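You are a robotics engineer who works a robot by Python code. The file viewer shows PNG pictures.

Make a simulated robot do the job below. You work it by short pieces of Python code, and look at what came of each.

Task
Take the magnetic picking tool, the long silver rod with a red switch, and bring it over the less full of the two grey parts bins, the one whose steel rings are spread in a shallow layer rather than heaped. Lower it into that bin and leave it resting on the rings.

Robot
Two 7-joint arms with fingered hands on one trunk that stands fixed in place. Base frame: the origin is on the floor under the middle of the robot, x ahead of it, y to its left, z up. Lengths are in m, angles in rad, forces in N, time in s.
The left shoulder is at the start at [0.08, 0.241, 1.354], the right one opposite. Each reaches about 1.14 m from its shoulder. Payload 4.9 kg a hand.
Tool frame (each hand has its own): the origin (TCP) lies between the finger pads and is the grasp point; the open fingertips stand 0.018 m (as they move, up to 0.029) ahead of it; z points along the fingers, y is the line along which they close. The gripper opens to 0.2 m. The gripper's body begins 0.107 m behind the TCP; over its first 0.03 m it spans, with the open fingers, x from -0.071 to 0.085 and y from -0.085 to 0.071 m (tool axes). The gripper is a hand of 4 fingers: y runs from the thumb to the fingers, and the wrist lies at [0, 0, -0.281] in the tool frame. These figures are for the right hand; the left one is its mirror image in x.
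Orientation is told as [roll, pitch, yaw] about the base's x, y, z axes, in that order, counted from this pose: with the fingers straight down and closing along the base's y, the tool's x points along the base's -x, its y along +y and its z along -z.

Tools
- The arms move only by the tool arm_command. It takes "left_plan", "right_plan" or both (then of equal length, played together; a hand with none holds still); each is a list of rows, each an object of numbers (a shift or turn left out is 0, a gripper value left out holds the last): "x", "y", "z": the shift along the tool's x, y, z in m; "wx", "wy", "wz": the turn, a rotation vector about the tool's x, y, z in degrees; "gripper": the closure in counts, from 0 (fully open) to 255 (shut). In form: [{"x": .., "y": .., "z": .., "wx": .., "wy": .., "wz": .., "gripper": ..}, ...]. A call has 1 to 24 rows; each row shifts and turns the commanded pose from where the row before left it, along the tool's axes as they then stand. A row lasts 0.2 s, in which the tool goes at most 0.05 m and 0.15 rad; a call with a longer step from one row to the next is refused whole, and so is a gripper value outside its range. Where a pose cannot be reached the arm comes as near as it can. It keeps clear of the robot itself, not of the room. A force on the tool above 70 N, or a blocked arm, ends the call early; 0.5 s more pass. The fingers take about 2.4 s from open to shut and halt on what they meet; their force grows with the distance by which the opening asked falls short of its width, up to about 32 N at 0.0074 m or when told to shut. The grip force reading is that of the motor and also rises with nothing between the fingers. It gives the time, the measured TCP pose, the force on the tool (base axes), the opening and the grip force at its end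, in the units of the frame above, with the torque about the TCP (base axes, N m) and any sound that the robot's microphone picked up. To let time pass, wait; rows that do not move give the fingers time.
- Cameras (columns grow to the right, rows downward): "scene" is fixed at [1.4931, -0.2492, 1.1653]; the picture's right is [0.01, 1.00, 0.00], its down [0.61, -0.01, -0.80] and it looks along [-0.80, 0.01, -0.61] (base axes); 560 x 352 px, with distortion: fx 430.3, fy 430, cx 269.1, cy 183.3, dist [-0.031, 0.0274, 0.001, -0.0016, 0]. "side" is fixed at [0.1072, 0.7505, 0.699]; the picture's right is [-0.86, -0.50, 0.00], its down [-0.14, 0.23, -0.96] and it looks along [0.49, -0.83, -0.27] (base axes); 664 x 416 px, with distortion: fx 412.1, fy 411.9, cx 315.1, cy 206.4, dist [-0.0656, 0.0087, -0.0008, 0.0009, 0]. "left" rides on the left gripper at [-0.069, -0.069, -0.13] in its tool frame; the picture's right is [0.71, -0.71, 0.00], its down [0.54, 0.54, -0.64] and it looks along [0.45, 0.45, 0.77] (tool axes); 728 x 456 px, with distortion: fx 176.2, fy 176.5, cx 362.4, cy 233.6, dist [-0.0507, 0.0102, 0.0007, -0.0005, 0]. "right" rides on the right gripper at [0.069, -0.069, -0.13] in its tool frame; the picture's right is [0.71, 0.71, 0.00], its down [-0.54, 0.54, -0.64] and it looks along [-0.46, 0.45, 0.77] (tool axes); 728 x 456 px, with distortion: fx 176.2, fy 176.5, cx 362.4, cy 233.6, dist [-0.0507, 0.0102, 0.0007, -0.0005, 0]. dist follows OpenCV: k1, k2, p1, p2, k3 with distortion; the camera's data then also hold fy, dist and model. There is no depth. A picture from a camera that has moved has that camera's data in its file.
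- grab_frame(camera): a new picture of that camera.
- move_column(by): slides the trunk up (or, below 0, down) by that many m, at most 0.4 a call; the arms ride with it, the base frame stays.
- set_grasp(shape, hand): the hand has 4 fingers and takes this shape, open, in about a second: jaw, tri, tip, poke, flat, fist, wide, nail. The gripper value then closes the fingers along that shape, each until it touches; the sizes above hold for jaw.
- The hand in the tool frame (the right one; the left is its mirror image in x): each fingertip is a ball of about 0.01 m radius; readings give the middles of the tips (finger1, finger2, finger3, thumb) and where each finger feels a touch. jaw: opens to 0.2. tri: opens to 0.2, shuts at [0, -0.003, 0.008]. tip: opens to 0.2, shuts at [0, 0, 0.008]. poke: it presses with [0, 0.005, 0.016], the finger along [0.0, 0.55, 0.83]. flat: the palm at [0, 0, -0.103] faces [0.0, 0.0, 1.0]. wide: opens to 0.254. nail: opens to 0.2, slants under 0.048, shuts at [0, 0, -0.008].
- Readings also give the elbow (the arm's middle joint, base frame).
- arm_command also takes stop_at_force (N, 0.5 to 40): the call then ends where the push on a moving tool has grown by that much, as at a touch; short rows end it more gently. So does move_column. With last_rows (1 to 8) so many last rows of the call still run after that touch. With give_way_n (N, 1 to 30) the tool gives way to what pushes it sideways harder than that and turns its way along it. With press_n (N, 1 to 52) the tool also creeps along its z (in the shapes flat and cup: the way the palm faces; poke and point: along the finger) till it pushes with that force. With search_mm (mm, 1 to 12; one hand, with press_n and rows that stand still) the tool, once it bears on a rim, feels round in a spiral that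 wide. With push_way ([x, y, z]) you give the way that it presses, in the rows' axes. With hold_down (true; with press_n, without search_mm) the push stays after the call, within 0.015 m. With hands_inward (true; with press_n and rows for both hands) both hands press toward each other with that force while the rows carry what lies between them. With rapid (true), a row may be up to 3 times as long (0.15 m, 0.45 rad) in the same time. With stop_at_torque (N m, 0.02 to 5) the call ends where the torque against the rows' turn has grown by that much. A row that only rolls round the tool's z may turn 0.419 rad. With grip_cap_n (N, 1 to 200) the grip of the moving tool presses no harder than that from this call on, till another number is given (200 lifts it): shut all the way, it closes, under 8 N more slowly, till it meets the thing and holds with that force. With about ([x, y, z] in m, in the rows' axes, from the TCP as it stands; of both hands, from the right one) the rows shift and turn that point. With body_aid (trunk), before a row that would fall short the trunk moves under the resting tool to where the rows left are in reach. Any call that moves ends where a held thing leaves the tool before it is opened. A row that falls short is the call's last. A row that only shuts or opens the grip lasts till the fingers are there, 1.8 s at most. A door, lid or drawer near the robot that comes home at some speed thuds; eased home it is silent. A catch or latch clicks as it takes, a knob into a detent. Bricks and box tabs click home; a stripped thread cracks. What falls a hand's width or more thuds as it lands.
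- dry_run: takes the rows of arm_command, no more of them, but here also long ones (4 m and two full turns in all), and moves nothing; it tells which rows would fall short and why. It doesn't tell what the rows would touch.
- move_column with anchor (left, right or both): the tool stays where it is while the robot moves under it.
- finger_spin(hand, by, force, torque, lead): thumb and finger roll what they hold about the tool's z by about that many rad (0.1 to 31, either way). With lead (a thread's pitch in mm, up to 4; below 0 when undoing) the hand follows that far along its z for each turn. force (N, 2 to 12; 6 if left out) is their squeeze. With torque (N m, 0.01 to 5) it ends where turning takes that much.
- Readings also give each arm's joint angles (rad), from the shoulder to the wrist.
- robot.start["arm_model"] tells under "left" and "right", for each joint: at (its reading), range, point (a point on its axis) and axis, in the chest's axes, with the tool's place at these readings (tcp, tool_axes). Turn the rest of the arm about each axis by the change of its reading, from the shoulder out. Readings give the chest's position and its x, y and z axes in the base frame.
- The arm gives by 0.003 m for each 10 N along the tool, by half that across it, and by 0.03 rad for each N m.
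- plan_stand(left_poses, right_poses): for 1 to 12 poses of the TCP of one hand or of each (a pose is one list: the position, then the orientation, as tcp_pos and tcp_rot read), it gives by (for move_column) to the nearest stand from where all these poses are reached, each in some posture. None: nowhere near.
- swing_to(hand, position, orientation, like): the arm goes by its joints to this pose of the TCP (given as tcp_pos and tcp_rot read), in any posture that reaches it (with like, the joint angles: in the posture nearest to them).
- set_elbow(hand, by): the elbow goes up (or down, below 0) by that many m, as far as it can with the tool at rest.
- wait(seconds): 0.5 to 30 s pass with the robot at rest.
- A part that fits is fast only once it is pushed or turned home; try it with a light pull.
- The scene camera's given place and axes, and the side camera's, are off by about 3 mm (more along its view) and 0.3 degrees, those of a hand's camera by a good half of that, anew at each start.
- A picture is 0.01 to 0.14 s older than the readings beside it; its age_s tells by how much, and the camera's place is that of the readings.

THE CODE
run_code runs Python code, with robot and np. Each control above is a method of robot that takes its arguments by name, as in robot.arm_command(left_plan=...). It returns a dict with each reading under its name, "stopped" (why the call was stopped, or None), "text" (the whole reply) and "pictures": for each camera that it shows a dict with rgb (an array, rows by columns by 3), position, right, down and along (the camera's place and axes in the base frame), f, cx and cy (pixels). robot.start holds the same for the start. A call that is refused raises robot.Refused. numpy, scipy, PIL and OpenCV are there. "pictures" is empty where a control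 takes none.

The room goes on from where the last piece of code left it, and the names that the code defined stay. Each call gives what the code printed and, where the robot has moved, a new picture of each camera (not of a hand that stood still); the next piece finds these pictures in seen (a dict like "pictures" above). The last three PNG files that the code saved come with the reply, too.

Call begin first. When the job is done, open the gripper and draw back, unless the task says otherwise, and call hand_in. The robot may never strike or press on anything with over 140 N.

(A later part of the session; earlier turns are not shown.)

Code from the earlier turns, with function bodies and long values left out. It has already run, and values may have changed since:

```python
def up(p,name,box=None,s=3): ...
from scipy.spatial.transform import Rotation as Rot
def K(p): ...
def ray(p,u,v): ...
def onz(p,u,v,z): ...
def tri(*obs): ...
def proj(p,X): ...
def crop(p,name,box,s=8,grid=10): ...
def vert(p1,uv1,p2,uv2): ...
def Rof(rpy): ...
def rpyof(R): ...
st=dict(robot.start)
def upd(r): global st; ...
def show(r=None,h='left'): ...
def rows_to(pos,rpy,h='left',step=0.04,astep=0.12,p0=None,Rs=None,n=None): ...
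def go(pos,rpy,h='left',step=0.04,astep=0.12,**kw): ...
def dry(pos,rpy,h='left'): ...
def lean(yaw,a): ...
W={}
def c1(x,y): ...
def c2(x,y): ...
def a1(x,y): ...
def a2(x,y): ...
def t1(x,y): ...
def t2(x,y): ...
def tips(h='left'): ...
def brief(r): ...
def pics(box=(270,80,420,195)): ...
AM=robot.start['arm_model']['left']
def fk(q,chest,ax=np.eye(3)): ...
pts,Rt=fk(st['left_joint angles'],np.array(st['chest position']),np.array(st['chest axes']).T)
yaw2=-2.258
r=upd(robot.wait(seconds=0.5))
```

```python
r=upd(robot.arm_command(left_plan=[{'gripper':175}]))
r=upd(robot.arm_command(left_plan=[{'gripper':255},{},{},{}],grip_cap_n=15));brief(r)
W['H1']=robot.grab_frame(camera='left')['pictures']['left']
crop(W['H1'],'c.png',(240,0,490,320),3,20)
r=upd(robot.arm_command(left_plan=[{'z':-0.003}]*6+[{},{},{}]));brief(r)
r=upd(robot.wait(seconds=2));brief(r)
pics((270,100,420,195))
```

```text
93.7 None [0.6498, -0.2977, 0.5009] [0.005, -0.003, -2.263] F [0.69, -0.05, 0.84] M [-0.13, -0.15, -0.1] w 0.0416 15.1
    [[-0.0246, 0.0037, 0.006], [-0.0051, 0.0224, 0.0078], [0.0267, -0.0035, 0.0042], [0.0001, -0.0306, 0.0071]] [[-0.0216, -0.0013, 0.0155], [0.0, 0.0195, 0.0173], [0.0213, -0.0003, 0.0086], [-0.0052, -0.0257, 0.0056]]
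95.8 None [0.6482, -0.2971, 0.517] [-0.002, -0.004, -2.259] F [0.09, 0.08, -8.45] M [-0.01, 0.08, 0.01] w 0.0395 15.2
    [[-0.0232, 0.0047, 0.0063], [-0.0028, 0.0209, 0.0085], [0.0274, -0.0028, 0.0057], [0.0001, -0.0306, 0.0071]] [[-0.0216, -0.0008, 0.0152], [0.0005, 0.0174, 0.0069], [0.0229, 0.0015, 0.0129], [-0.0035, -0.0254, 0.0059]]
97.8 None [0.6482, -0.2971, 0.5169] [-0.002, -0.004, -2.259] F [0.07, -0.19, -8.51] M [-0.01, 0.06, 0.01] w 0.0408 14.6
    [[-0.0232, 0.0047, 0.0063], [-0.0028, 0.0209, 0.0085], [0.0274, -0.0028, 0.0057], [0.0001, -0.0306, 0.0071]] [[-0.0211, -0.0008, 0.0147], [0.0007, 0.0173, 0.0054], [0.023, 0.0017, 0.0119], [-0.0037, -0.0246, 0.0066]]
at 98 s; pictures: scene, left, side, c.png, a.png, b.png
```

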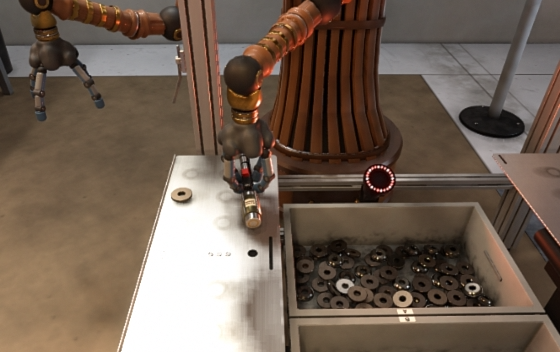

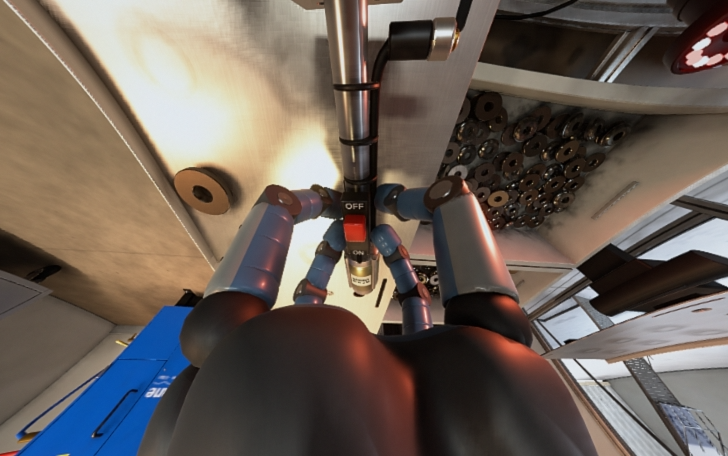

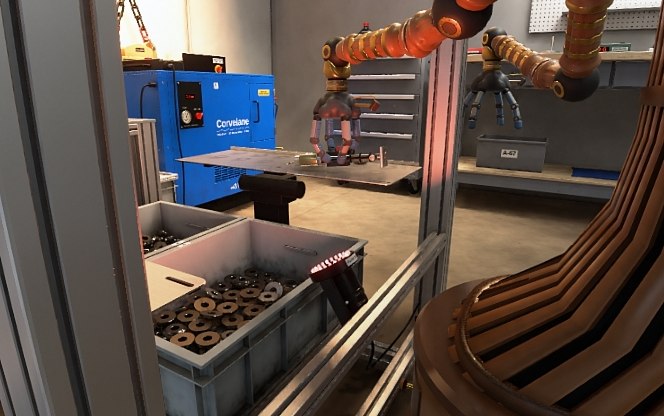

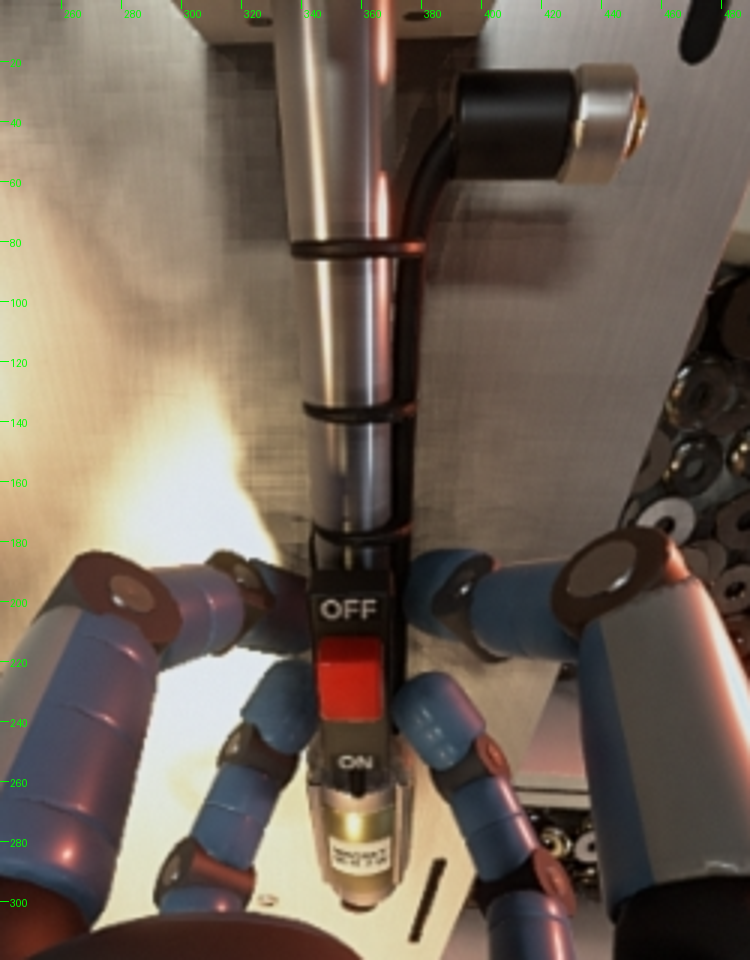

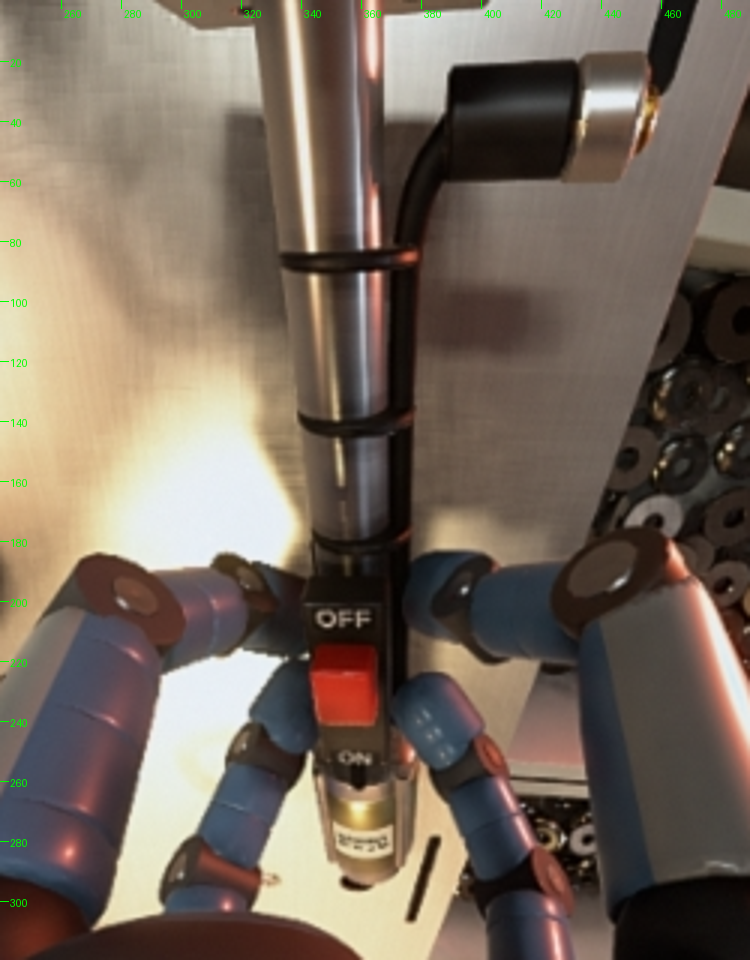

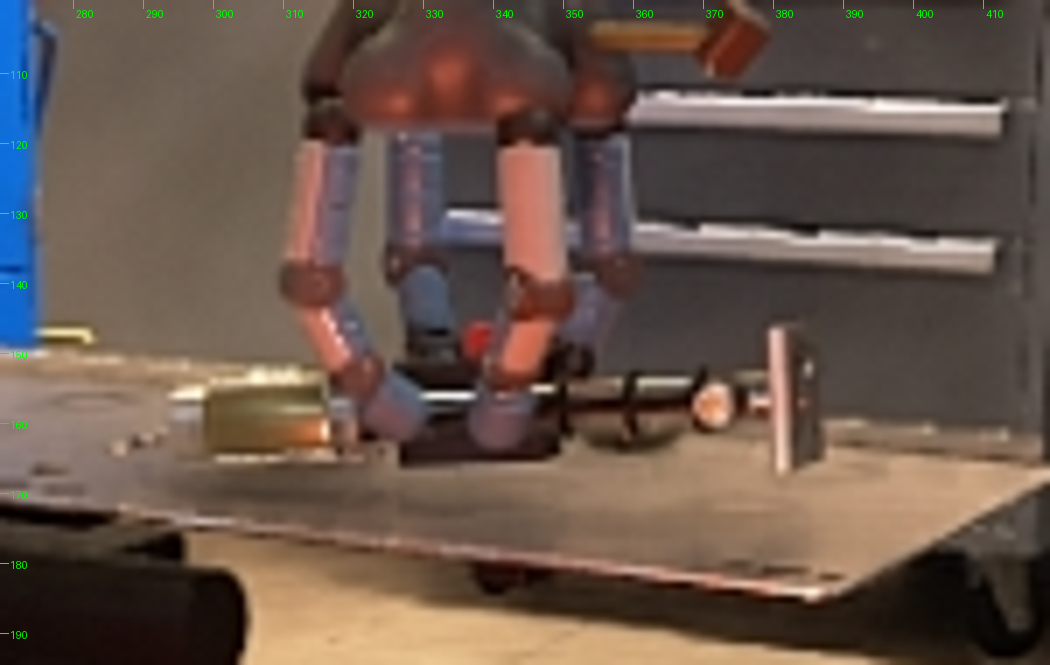

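```python
def marks():
    p=robot.grab_frame(camera='left')['pictures']['left'];a=np.asarray(p['rgb']).astype(int)
    sub=a[150:280,320:400];m=(sub[...,0]>120)&(sub[...,0]>2.5*sub[...,1])&(sub[...,0]>2.5*sub[...,2])
    v,u=np.nonzero(m);col=a[60:125,345:362].mean((1,2))
    print('switch',round(u.mean()+320,1),round(v.mean()+150,1),m.sum(),'tie v',60+int(np.argmin(col)))
    return p
marks()
r=upd(robot.arm_command(left_plan=[{'z':-0.004}]*5+[{},{},{}]));brief(r);marks()
r=upd(robot.wait(seconds=4));brief(r);marks()
pics((270,100,420,195))
```

```text
switch 354.7 231.0 333 tie v 85
99.8 None [0.6485, -0.2965, 0.5375] [-0.002, -0.004, -2.259] F [0.11, 0.18, -8.4] M [-0.01, 0.04, -0.01] w 0.0404 14.6
    [[-0.0232, 0.0047, 0.0063], [-0.0028, 0.0209, 0.0085], [0.0274, -0.0028, 0.0057], [0.0, -0.0291, 0.0071]] [[-0.0208, -0.0003, 0.0152], [0.0013, 0.0171, 0.0052], [0.023, 0.0013, 0.0128], [-0.0043, -0.0257, 0.0062]]
switch 354.6 231.0 342 tie v 85
103.8 None [0.6485, -0.2964, 0.5374] [-0.002, -0.004, -2.259] F [-0.02, -0.04, -8.46] M [0.0, 0.08, -0.01] w 0.0403 14.9
    [[-0.0232, 0.0047, 0.0063], [-0.0028, 0.0209, 0.0085], [0.0274, -0.0028, 0.0057], [0.0002, -0.0298, 0.0073]] [[-0.0214, -0.001, 0.0157], [0.0011, 0.0168, 0.0054], [0.0227, 0.0015, 0.013], [-0.0043, -0.0251, 0.0061]]
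switch 354.5 231.0 331 tie v 85
at 104 s; pictures: scene, left, side, a.png, b.png
```

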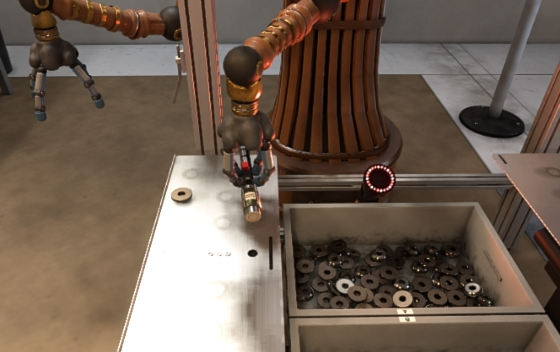

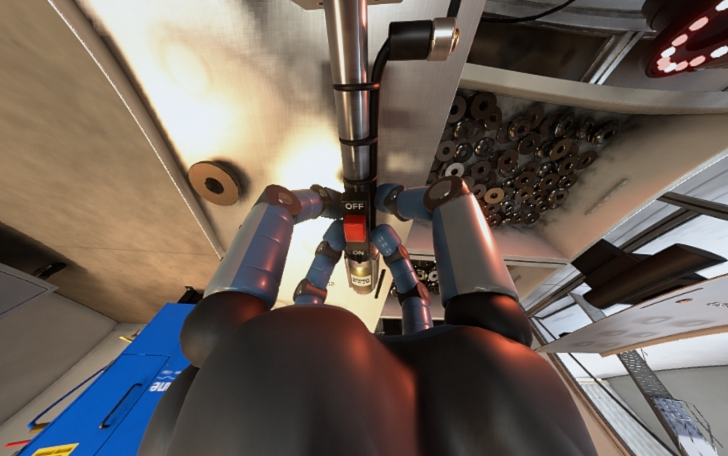

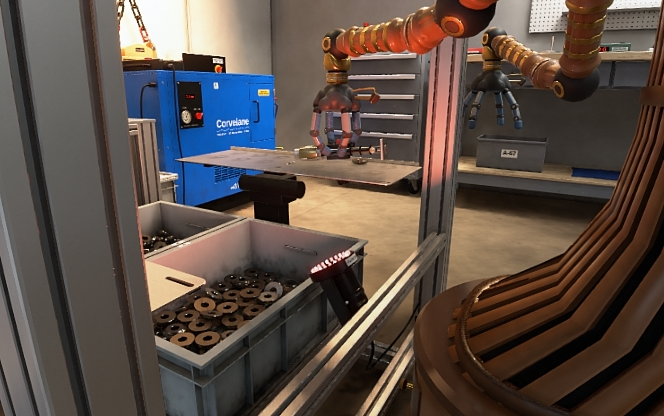

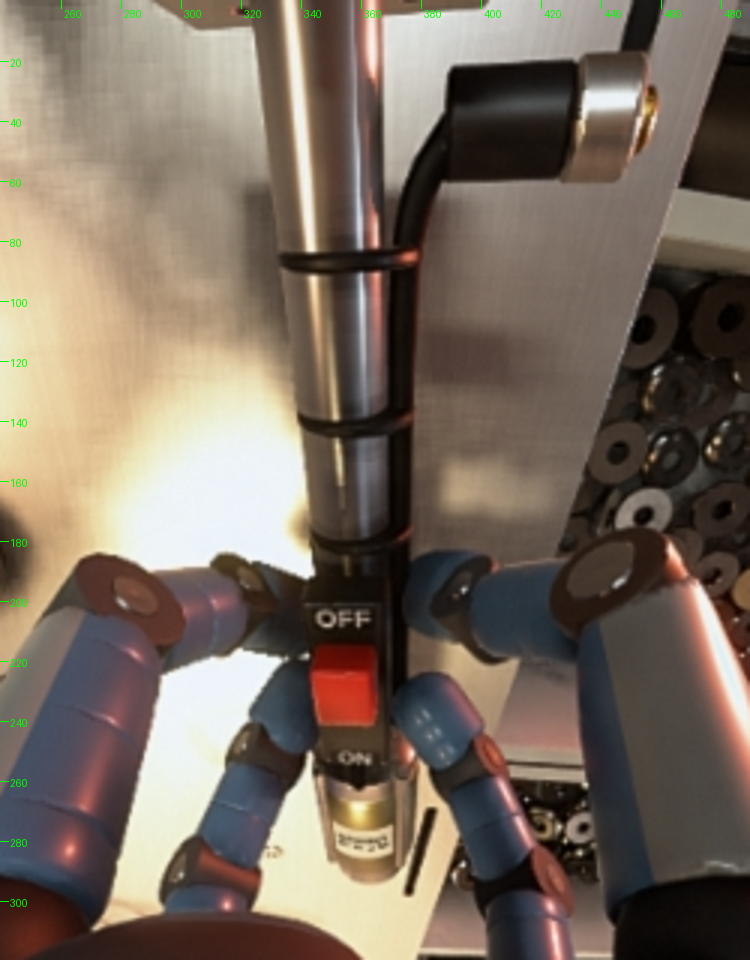

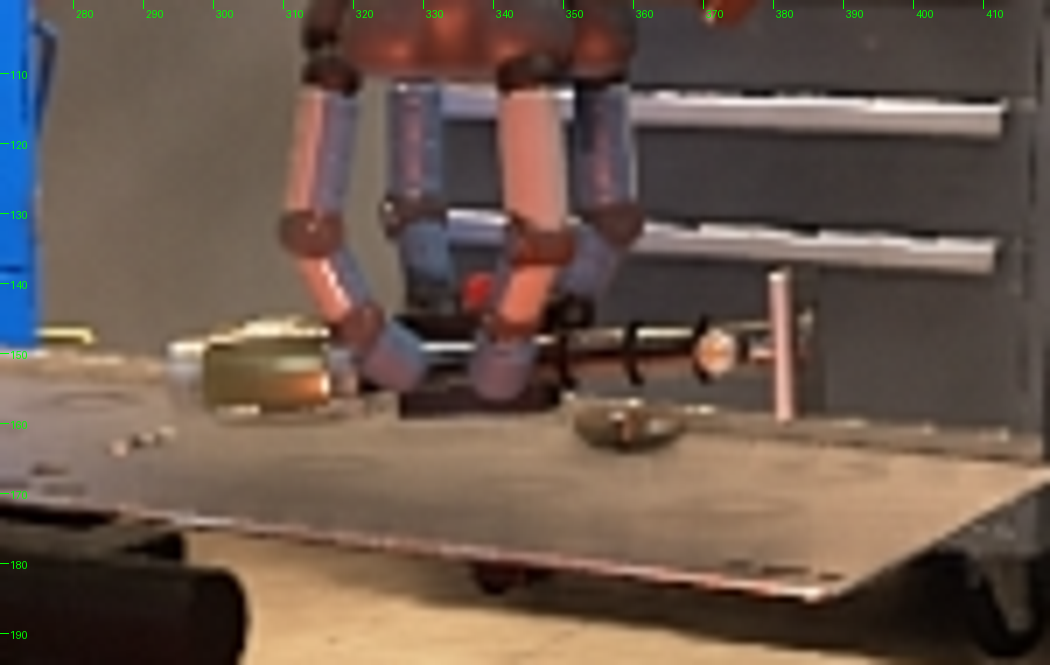

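```python
def smooth(pos,R,n,**kw):
    p0=np.array(st['left_tcp_pos']);Ra=Rof(st['left_tcp_rot']);Rt=Rof(R) if np.ndim(R)==1 else R
    rv=Rot.from_matrix(Ra.T@Rt).as_rotvec();dp=np.array(pos)-p0
    s=np.diff(0.5-0.5*np.cos(np.linspace(0,np.pi,n+1)));rows=[];Rc=Ra
    for k in s:
        d=Rc.T@(dp*k);w=np.degrees(rv*k)
        rows.append(dict(x=float(d[0]),y=float(d[1]),z=float(d[2]),wx=float(w[0]),wy=float(w[1]),wz=float(w[2])))
        Rc=Rc@Rot.from_rotvec(rv*k).as_matrix()
    dr=robot.dry_run(left_plan=rows)['text']
    if 'every row is in reach' not in dr: print(dr);return None
    r=upd(robot.arm_command(left_plan=rows,**kw));brief(r);print('    elbow',r['left_elbow'],r['left_joint angles']);return r
r=smooth([0.66,-0.29,0.555],[0,0,yaw2],5)
r=smooth([0.70,0.08,0.55],[0,0,yaw2],24);marks()
r=smooth([0.73,0.14,0.50],[0,0,-0.785],24);marks()
```

```text
105.5 None [0.6604, -0.2917, 0.556] [0.0, 0.001, -2.263] F [-1.1, 0.0, -8.0] M [0.0, 0.04, 0.0] w 0.0403 14.5
    [[-0.0232, 0.0047, 0.0063], [-0.0028, 0.0209, 0.0085], [0.0274, -0.0028, 0.0057], [0.0002, -0.0298, 0.0073]] [[-0.0209, -0.001, 0.0154], [0.0014, 0.018, 0.0048], [0.0231, 0.0014, 0.0129], [-0.0044, -0.0241, 0.0063]]
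    elbow [0.2879, -0.1001, 0.8576] [-1.114, 1.04, 1.021, 0.88, -0.824, -1.587, -0.295]
110.8 None [0.6973, 0.0797, 0.5506] [-0.002, 0.005, -2.252] F [-0.3, -0.1, -7.8] M [0.02, 0.05, -0.01] w 0.0403 14.4
    [[-0.0232, 0.0047, 0.0063], [-0.0028, 0.0209, 0.0085], [0.0274, -0.0028, 0.0057], [0.0002, -0.0292, 0.0077]] [[-0.021, -0.0015, 0.015], [0.0012, 0.0175, 0.0051], [0.024, 0.0015, 0.013], [-0.0037, -0.0253, 0.0059]]
    elbow [0.2962, -0.0004, 0.753] [-0.96, 0.766, 1.141, 1.539, -0.716, -1.836, -0.955]
switch 353.7 231.0 375 tie v 86
116.0 None [0.73, 0.1437, 0.4994] [-0.001, -0.002, -0.786] F [-0.5, 0.3, -8.6] M [-0.06, 0.01, -0.01] w 0.0404 15.3
    [[-0.0232, 0.0047, 0.0063], [-0.0028, 0.0209, 0.0085], [0.0274, -0.0028, 0.0057], [0.0002, -0.0292, 0.0077]] [[-0.0208, -0.0009, 0.0146], [0.0021, 0.0175, 0.0054], [0.0239, 0.001, 0.0128], [-0.0044, -0.0241, 0.0061]]
    elbow [0.3471, -0.0122, 0.8012] [-0.876, 0.932, 1.422, 1.396, -0.911, -1.581, 0.319]
switch 354.6 227.1 443 tie v 91
at 116 s; pictures: scene, left, side
```

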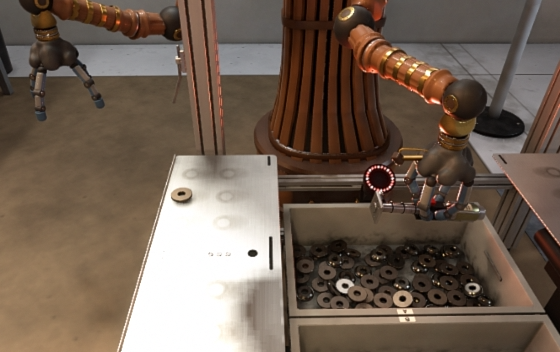

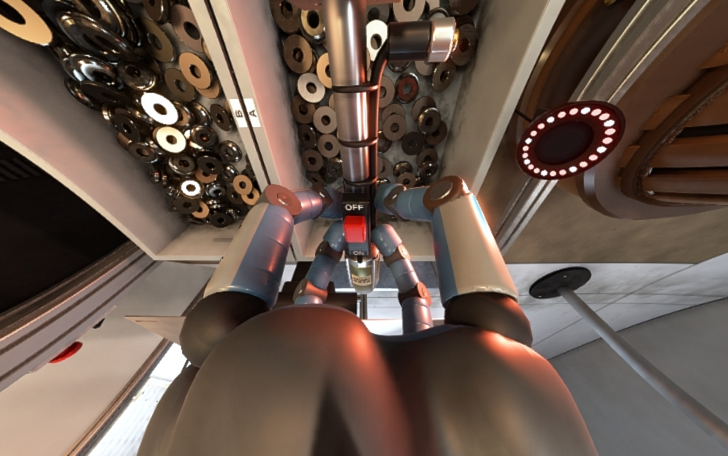

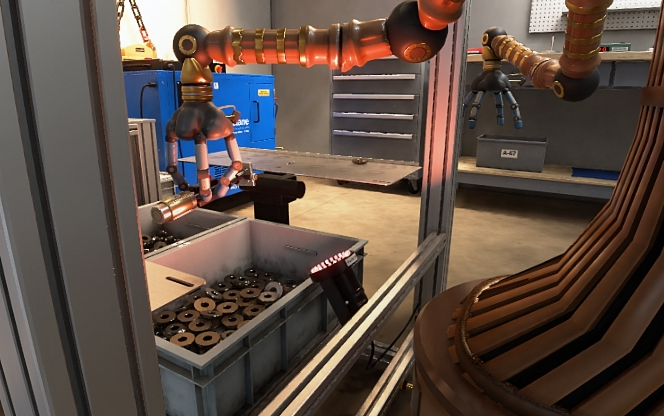

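```python
r=upd(robot.move_column(by=-0.075,stop_at_force=10));brief(r);print(r['chest position'],r['left_elbow'],r['right_tcp_pos'],r['right_wrist_force'])
r=upd(robot.wait(seconds=0.5))
W['C']=marks();S2=robot.grab_frame(camera='scene')['pictures']['scene'];D2=robot.grab_frame(camera='side')['pictures']['side']
crop(W['C'],'a.png',(240,0,490,320),3,20)
crop(S2,'b.png',(350,170,500,260),8,10)
crop(D2,'c.png',(130,160,280,280),8,10)
```

```text
121.5 None [0.729, 0.1424, 0.4245] [-0.001, -0.002, -0.786] F [0.7, 0.1, -8.1] M [-0.04, 0.01, -0.04] w 0.0404 14.9
    [[-0.0232, 0.0047, 0.0063], [-0.0013, 0.0212, 0.0079], [0.0274, -0.0028, 0.0057], [0.0002, -0.0292, 0.0077]] [[-0.0207, -0.001, 0.0149], [0.0025, 0.0169, 0.0041], [0.0242, 0.0006, 0.0128], [-0.0041, -0.0235, 0.0063]]
[0.0044, -0.0015, 0.9908] [0.3435, -0.0112, 0.7303] [0.3272, -0.8395, 0.5184] [-0.2, 0.2, 0.1]
switch 354.4 225.7 333 tie v 86
at 122 s; pictures: scene, right, left, side, a.png, b.png, c.png
```

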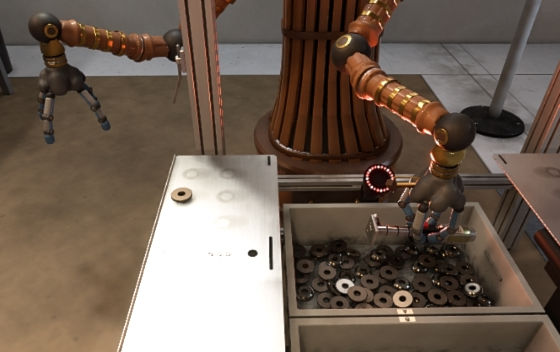

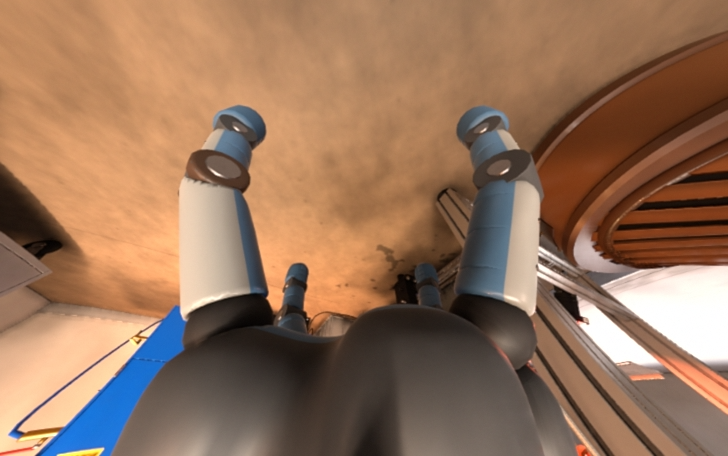

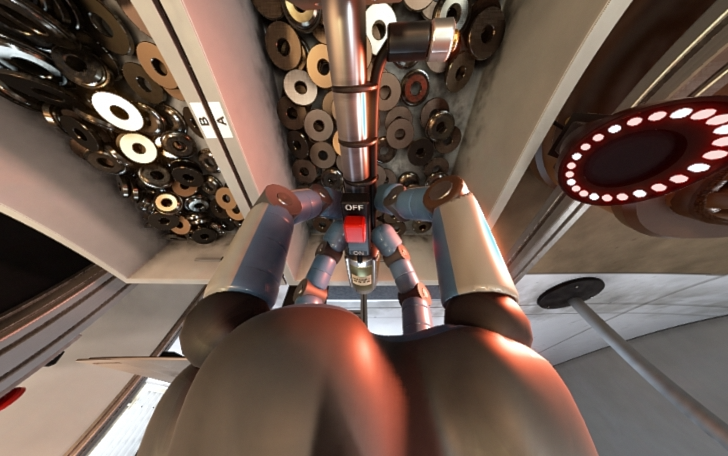

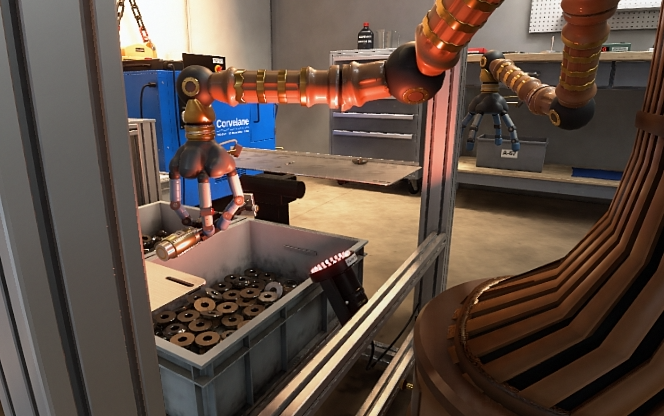

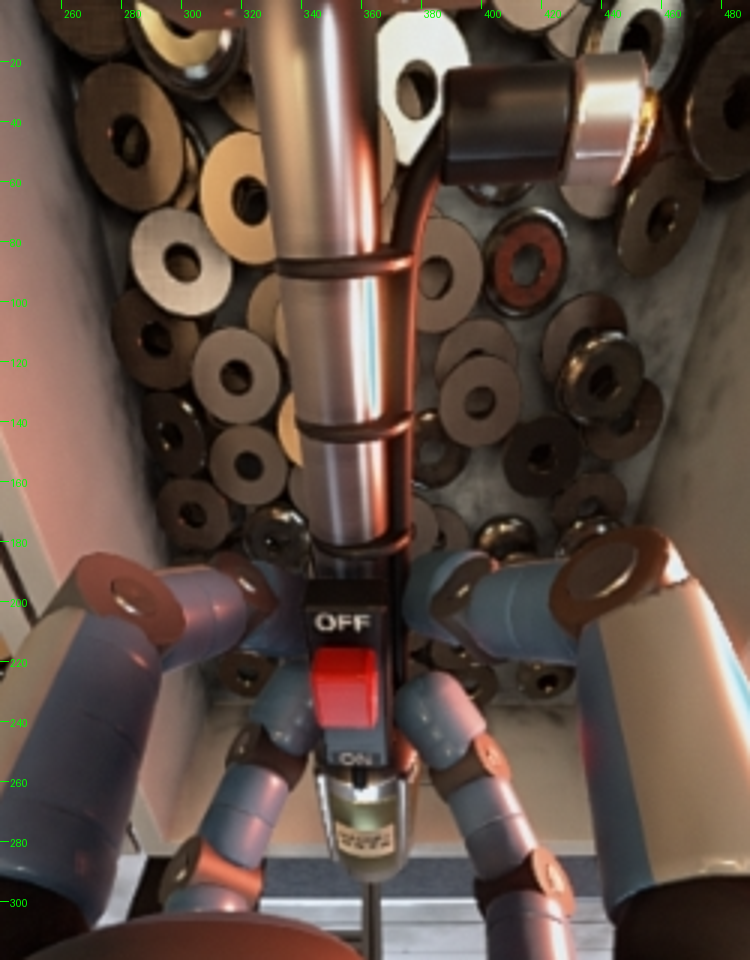

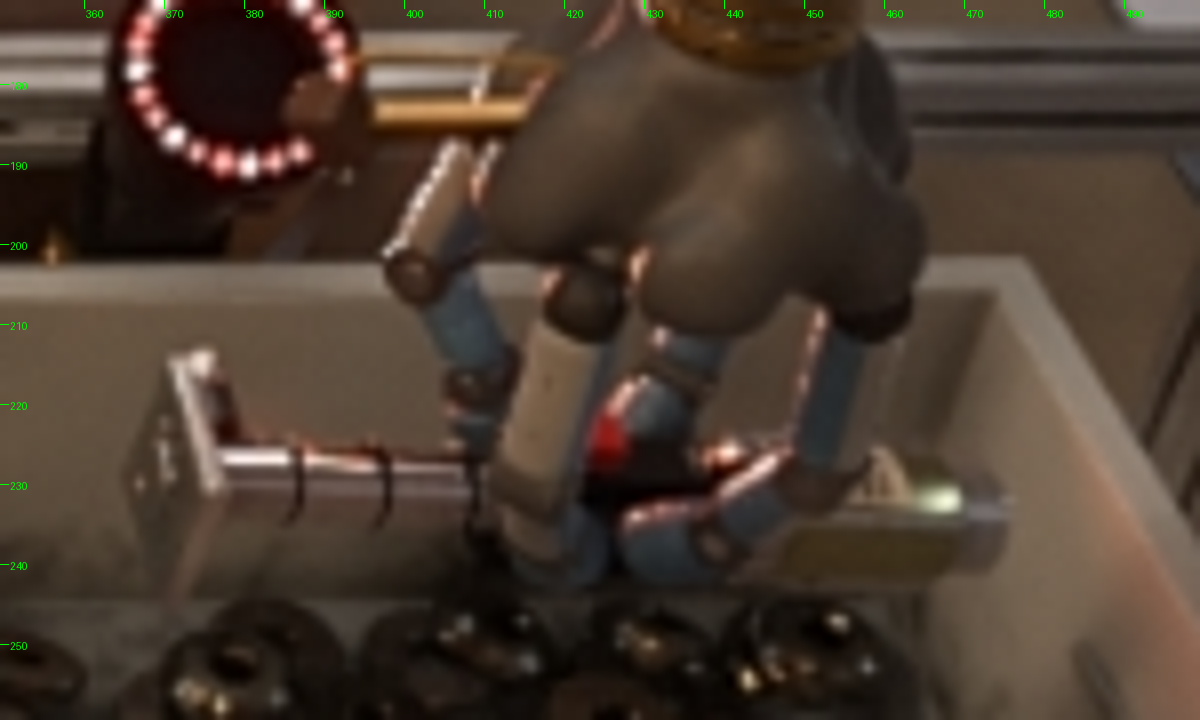

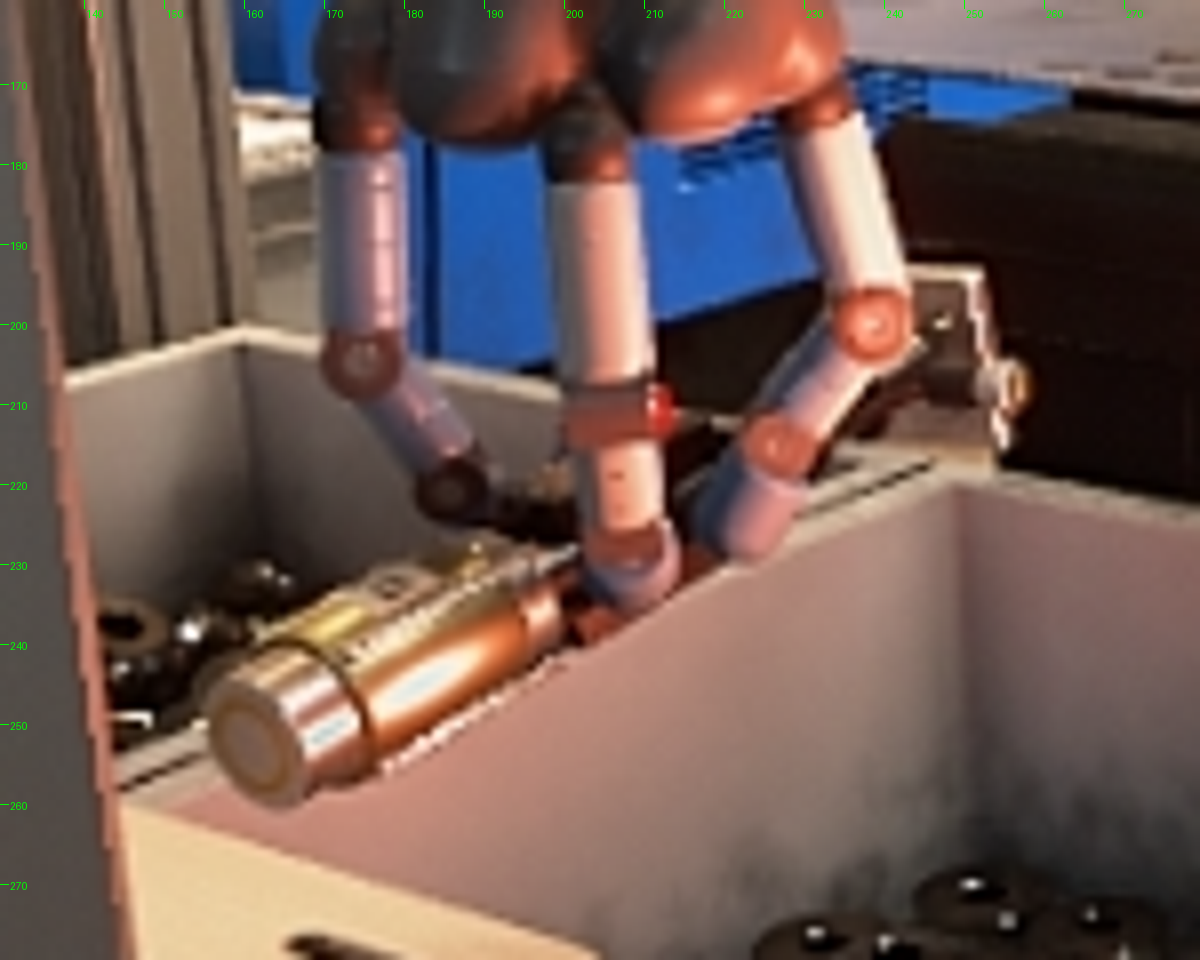

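```python
hd=tri((S2,474,234.5),(D2,161,252));fl=tri((S2,371.5,227.5),(D2,243,206));print(hd,fl)
Rh=Rof(st['left_tcp_rot']);ph=np.array(st['left_tcp_pos'])
hd_t=Rh.T@(hd[0]-ph);fl_t=Rh.T@(fl[0]-ph)
Rp=Rot.from_euler('y',-0.10).as_matrix()@Rot.from_euler('x',0.055).as_matrix()@Rof([0,0,-0.785+0.03])
tp=np.array([0.745,0.143,0.26])
print(tp+Rp@hd_t,tp+Rp@fl_t)
r=smooth([0.74,0.143,0.36],Rp,10)
r=smooth(tp,Rp,12,stop_at_force=6)
r=upd(robot.wait(seconds=0.5));brief(r)
W['C']=marks();S2=robot.grab_frame(camera='scene')['pictures']['scene'];D2=robot.grab_frame(camera='side')['pictures']['side']
crop(W['C'],'a.png',(240,0,490,320),3,20)
crop(S2,'b.png',(320,200,500,320),7,10)
crop(D2,'c.png',(130,160,400,380),4,20)
```

```text
(array([0.7204, 0.2792, 0.409 ]), [0.0012, 0.0012]) (array([0.7284, 0.0177, 0.4381]), [0.006, 0.006])
[0.73297898 0.28022909 0.25108413] [0.74761081 0.01786828 0.26676145]
125.3 None [0.7424, 0.1413, 0.3593] [0.109, -0.036, -0.752] F [-0.5, 0.2, -9.1] M [-0.06, 0.0, 0.02] w 0.0404 15.2
    [[-0.0232, 0.0047, 0.0063], [-0.0013, 0.0212, 0.0079], [0.0274, -0.0028, 0.0057], [0.0002, -0.0292, 0.0077]] [[-0.0213, -0.0021, 0.0156], [0.002, 0.0171, 0.0052], [0.0237, 0.0006, 0.0127], [-0.0045, -0.0238, 0.0048]]
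    elbow [0.3221, 0.0016, 0.6962] [-0.901, 0.845, 1.442, 1.314, -0.845, -1.381, 0.429]
130.2 None [0.7434, 0.144, 0.2593] [0.109, -0.036, -0.752] F [0.6, 0.2, -7.8] M [-0.08, -0.01, -0.01] w 0.0404 15.4
    [[-0.0232, 0.0047, 0.0063], [-0.0013, 0.0212, 0.0079], [0.0274, -0.0028, 0.0057], [0.0002, -0.0292, 0.0077]] [[-0.0219, 0.0001, 0.0166], [0.0019, 0.0169, 0.0044], [0.0242, 0.001, 0.0123], [-0.0041, -0.0236, 0.0043]]
    elbow [0.3339, 0.0389, 0.6842] [-0.798, 0.791, 1.447, 1.054, -0.84, -1.182, 0.511]
130.7 None [0.7431, 0.1439, 0.2589] [0.109, -0.036, -0.752] F [0.09, 0.17, -8.04] M [-0.06, 0.0, 0.01] w 0.0404 14.7
    [[-0.0232, 0.0047, 0.0063], [-0.0013, 0.0212, 0.0079], [0.0274, -0.0028, 0.0057], [0.0002, -0.0292, 0.0077]] [[-0.0203, -0.0015, 0.0166], [0.0033, 0.017, 0.0045], [0.024, 0.0011, 0.0132], [-0.0042, -0.0246, 0.0056]]
switch 355.1 230.3 494 tie v 87
at 131 s; pictures: scene, left, side, a.png, b.png, c.png
```

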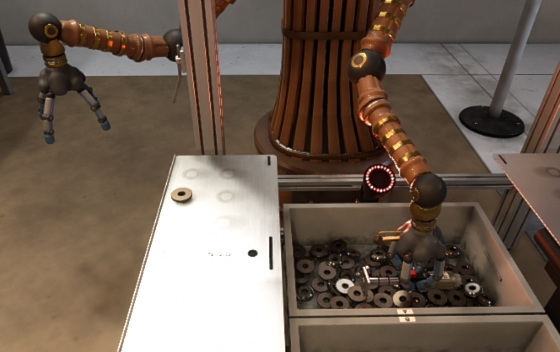

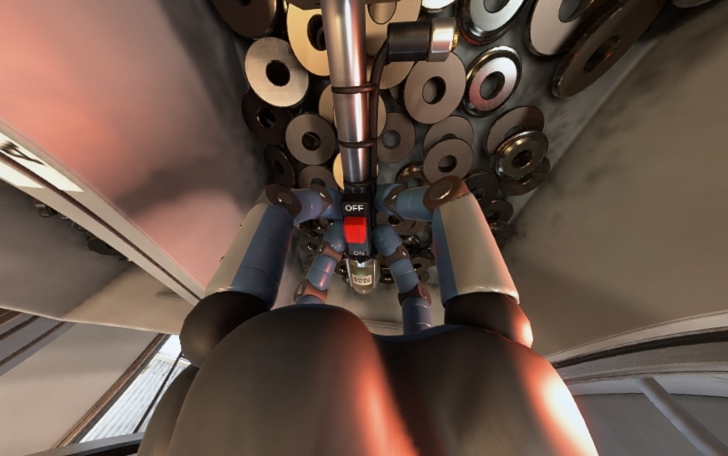

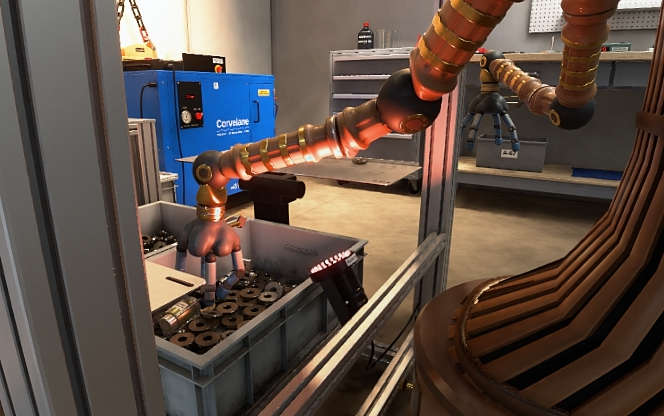

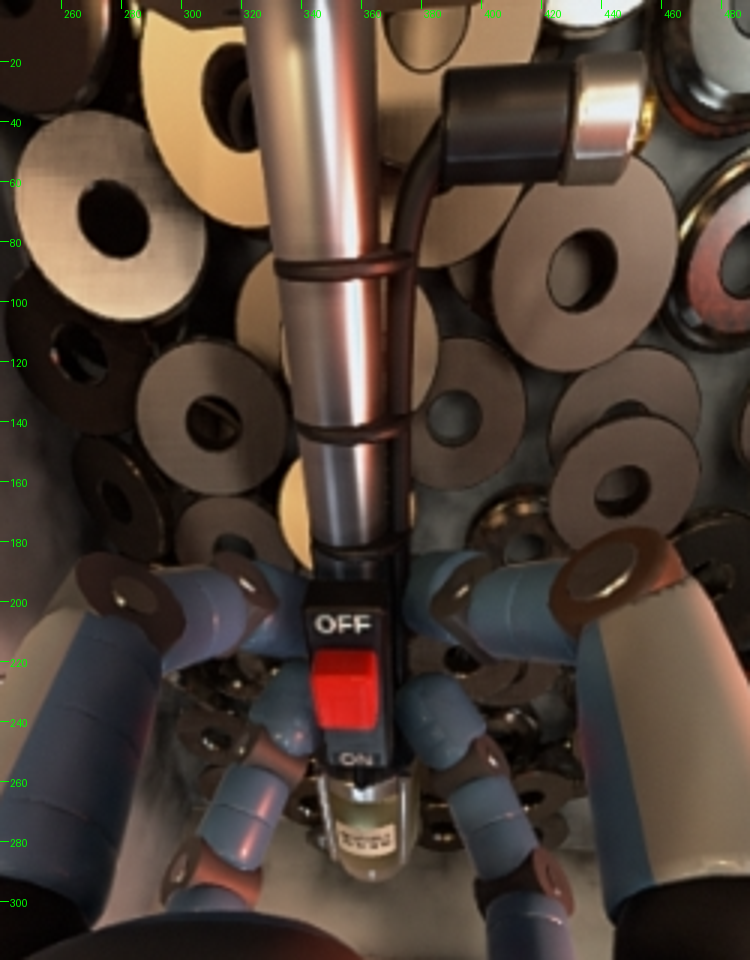

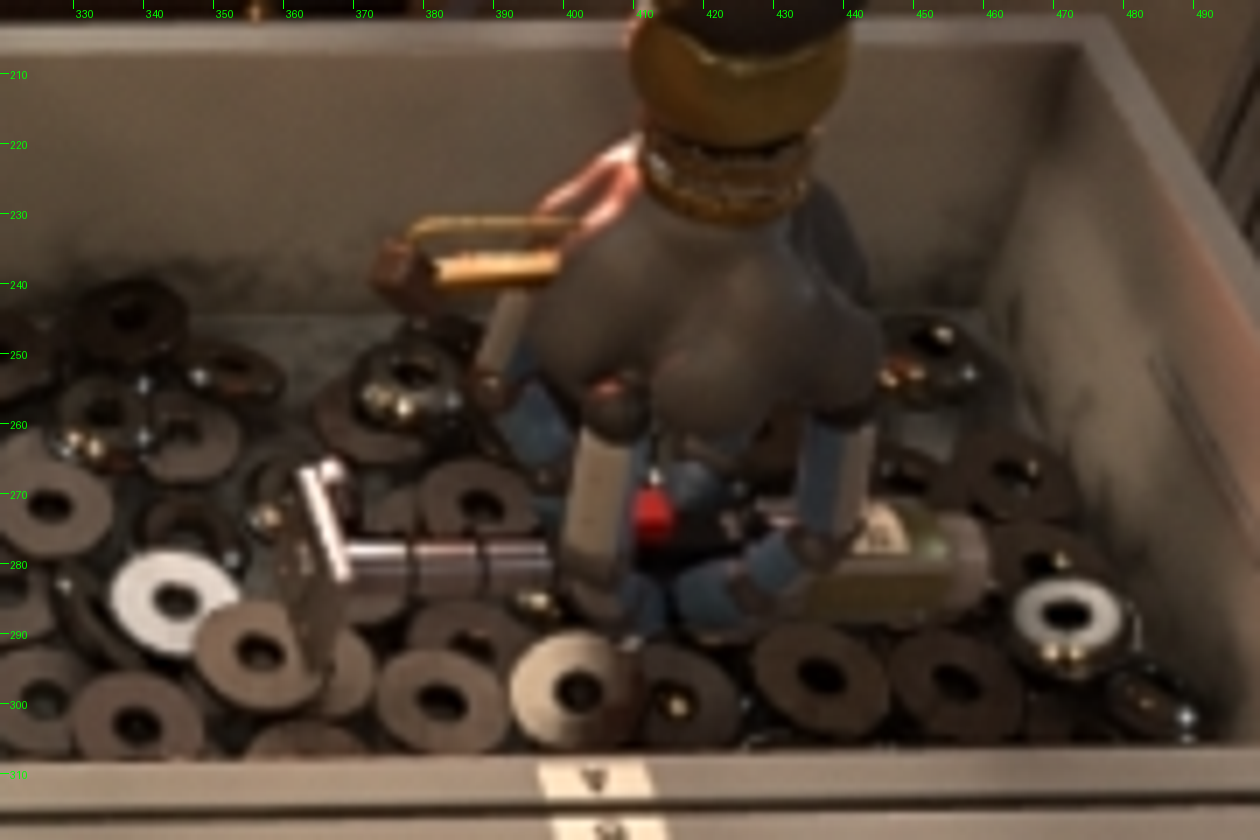

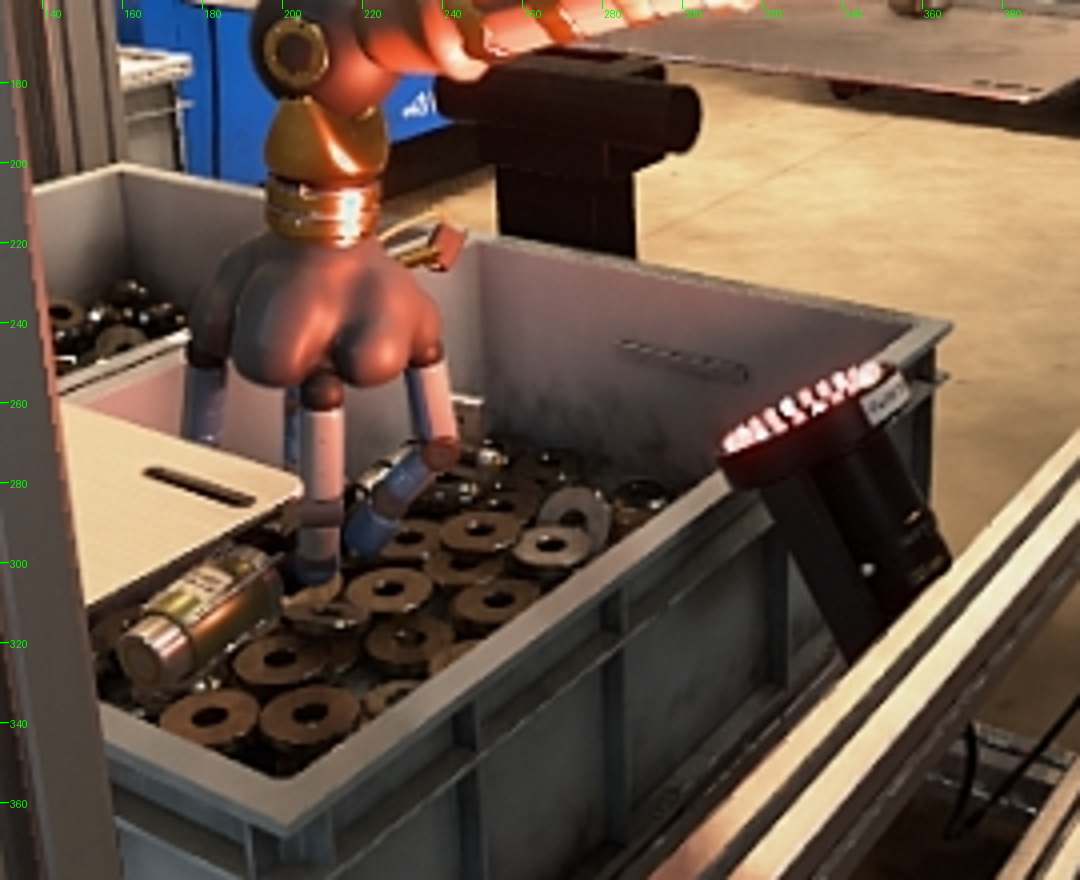

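```python
rows=rows_to([0.749,0.143,0.245],Rp,n=4)
r=upd(robot.arm_command(left_plan=rows,stop_at_force=4));brief(r)
rows=rows_to([0.749,0.143,0.197],Rp,n=24)
print(robot.dry_run(left_plan=rows)['text'])
r=upd(robot.arm_command(left_plan=rows,stop_at_force=5));brief(r)
r=upd(robot.wait(seconds=0.8));brief(r);print(r['left_joint angles'])
def pics2():
    W['C']=marks();S2=robot.grab_frame(camera='scene')['pictures']['scene'];D2=robot.grab_frame(camera='side')['pictures']['side']
    crop(W['C'],'a.png',(240,0,490,320),3,20)
    crop(S2,'b.png',(320,220,500,320),7,10)
    crop(D2,'c.png',(140,240,300,370),7,20)
pics2()
```

```text
132.0 None [0.7511, 0.1439, 0.2454] [0.109, -0.036, -0.752] F [0.0, 0.1, -8.0] M [-0.08, 0.01, 0.02] w 0.0404 14.9
    [[-0.0232, 0.0047, 0.0063], [-0.0013, 0.0212, 0.0079], [0.0274, -0.0028, 0.0057], [0.0002, -0.0292, 0.0077]] [[-0.0215, -0.0008, 0.0165], [0.0019, 0.0174, 0.0055], [0.024, 0.0008, 0.0132], [-0.004, -0.0239, 0.0047]]
every row is in reach
left fingertips at the last pose, as now bent (base frame): [[0.77, 0.129, 0.194], [0.766, 0.157, 0.193], [0.728, 0.159, 0.191], [0.73, 0.122, 0.188]]
135.2 stopped in row 13 (left hand): the force on the tool changed by as much as was asked; the commanded pose now lies on the row's line, as far along as the tool got [0.7503, 0.1442, 0.2266] [0.106, -0.038, -0.76] F [-0.3, -0.9, -7.4] M [-0.09, 0.01, 0.0] w 0.0396 15.1
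    [[-0.0232, 0.0047, 0.0063], [-0.0013, 0.0212, 0.0079], [0.0274, -0.0028, 0.0057], [0.0002, -0.0292, 0.0077]] [[-0.0208, -0.001, 0.0166], [0.0013, 0.0164, 0.0056], [0.0243, 0.001, 0.0129], [-0.0046, -0.0243, 0.0054]]
135.9 None [0.7505, 0.1442, 0.2268] [0.106, -0.038, -0.76] F [0.29, -0.12, -6.97] M [-0.04, -0.01, -0.02] w 0.0402 14.8
    [[-0.0232, 0.0047, 0.0063], [-0.0013, 0.0212, 0.0079], [0.0274, -0.0028, 0.0057], [0.0002, -0.0292, 0.0077]] [[-0.0208, -0.0009, 0.0166], [0.0021, 0.0168, 0.0057], [0.0244, 0.0009, 0.0128], [-0.0041, -0.024, 0.0053]]
[-0.716, 0.78, 1.41, 0.906, -0.857, -1.1, 0.559]
switch 354.7 231.5 425 tie v 88
at 136 s; pictures: scene, left, side, a.png, b.png, c.png
```

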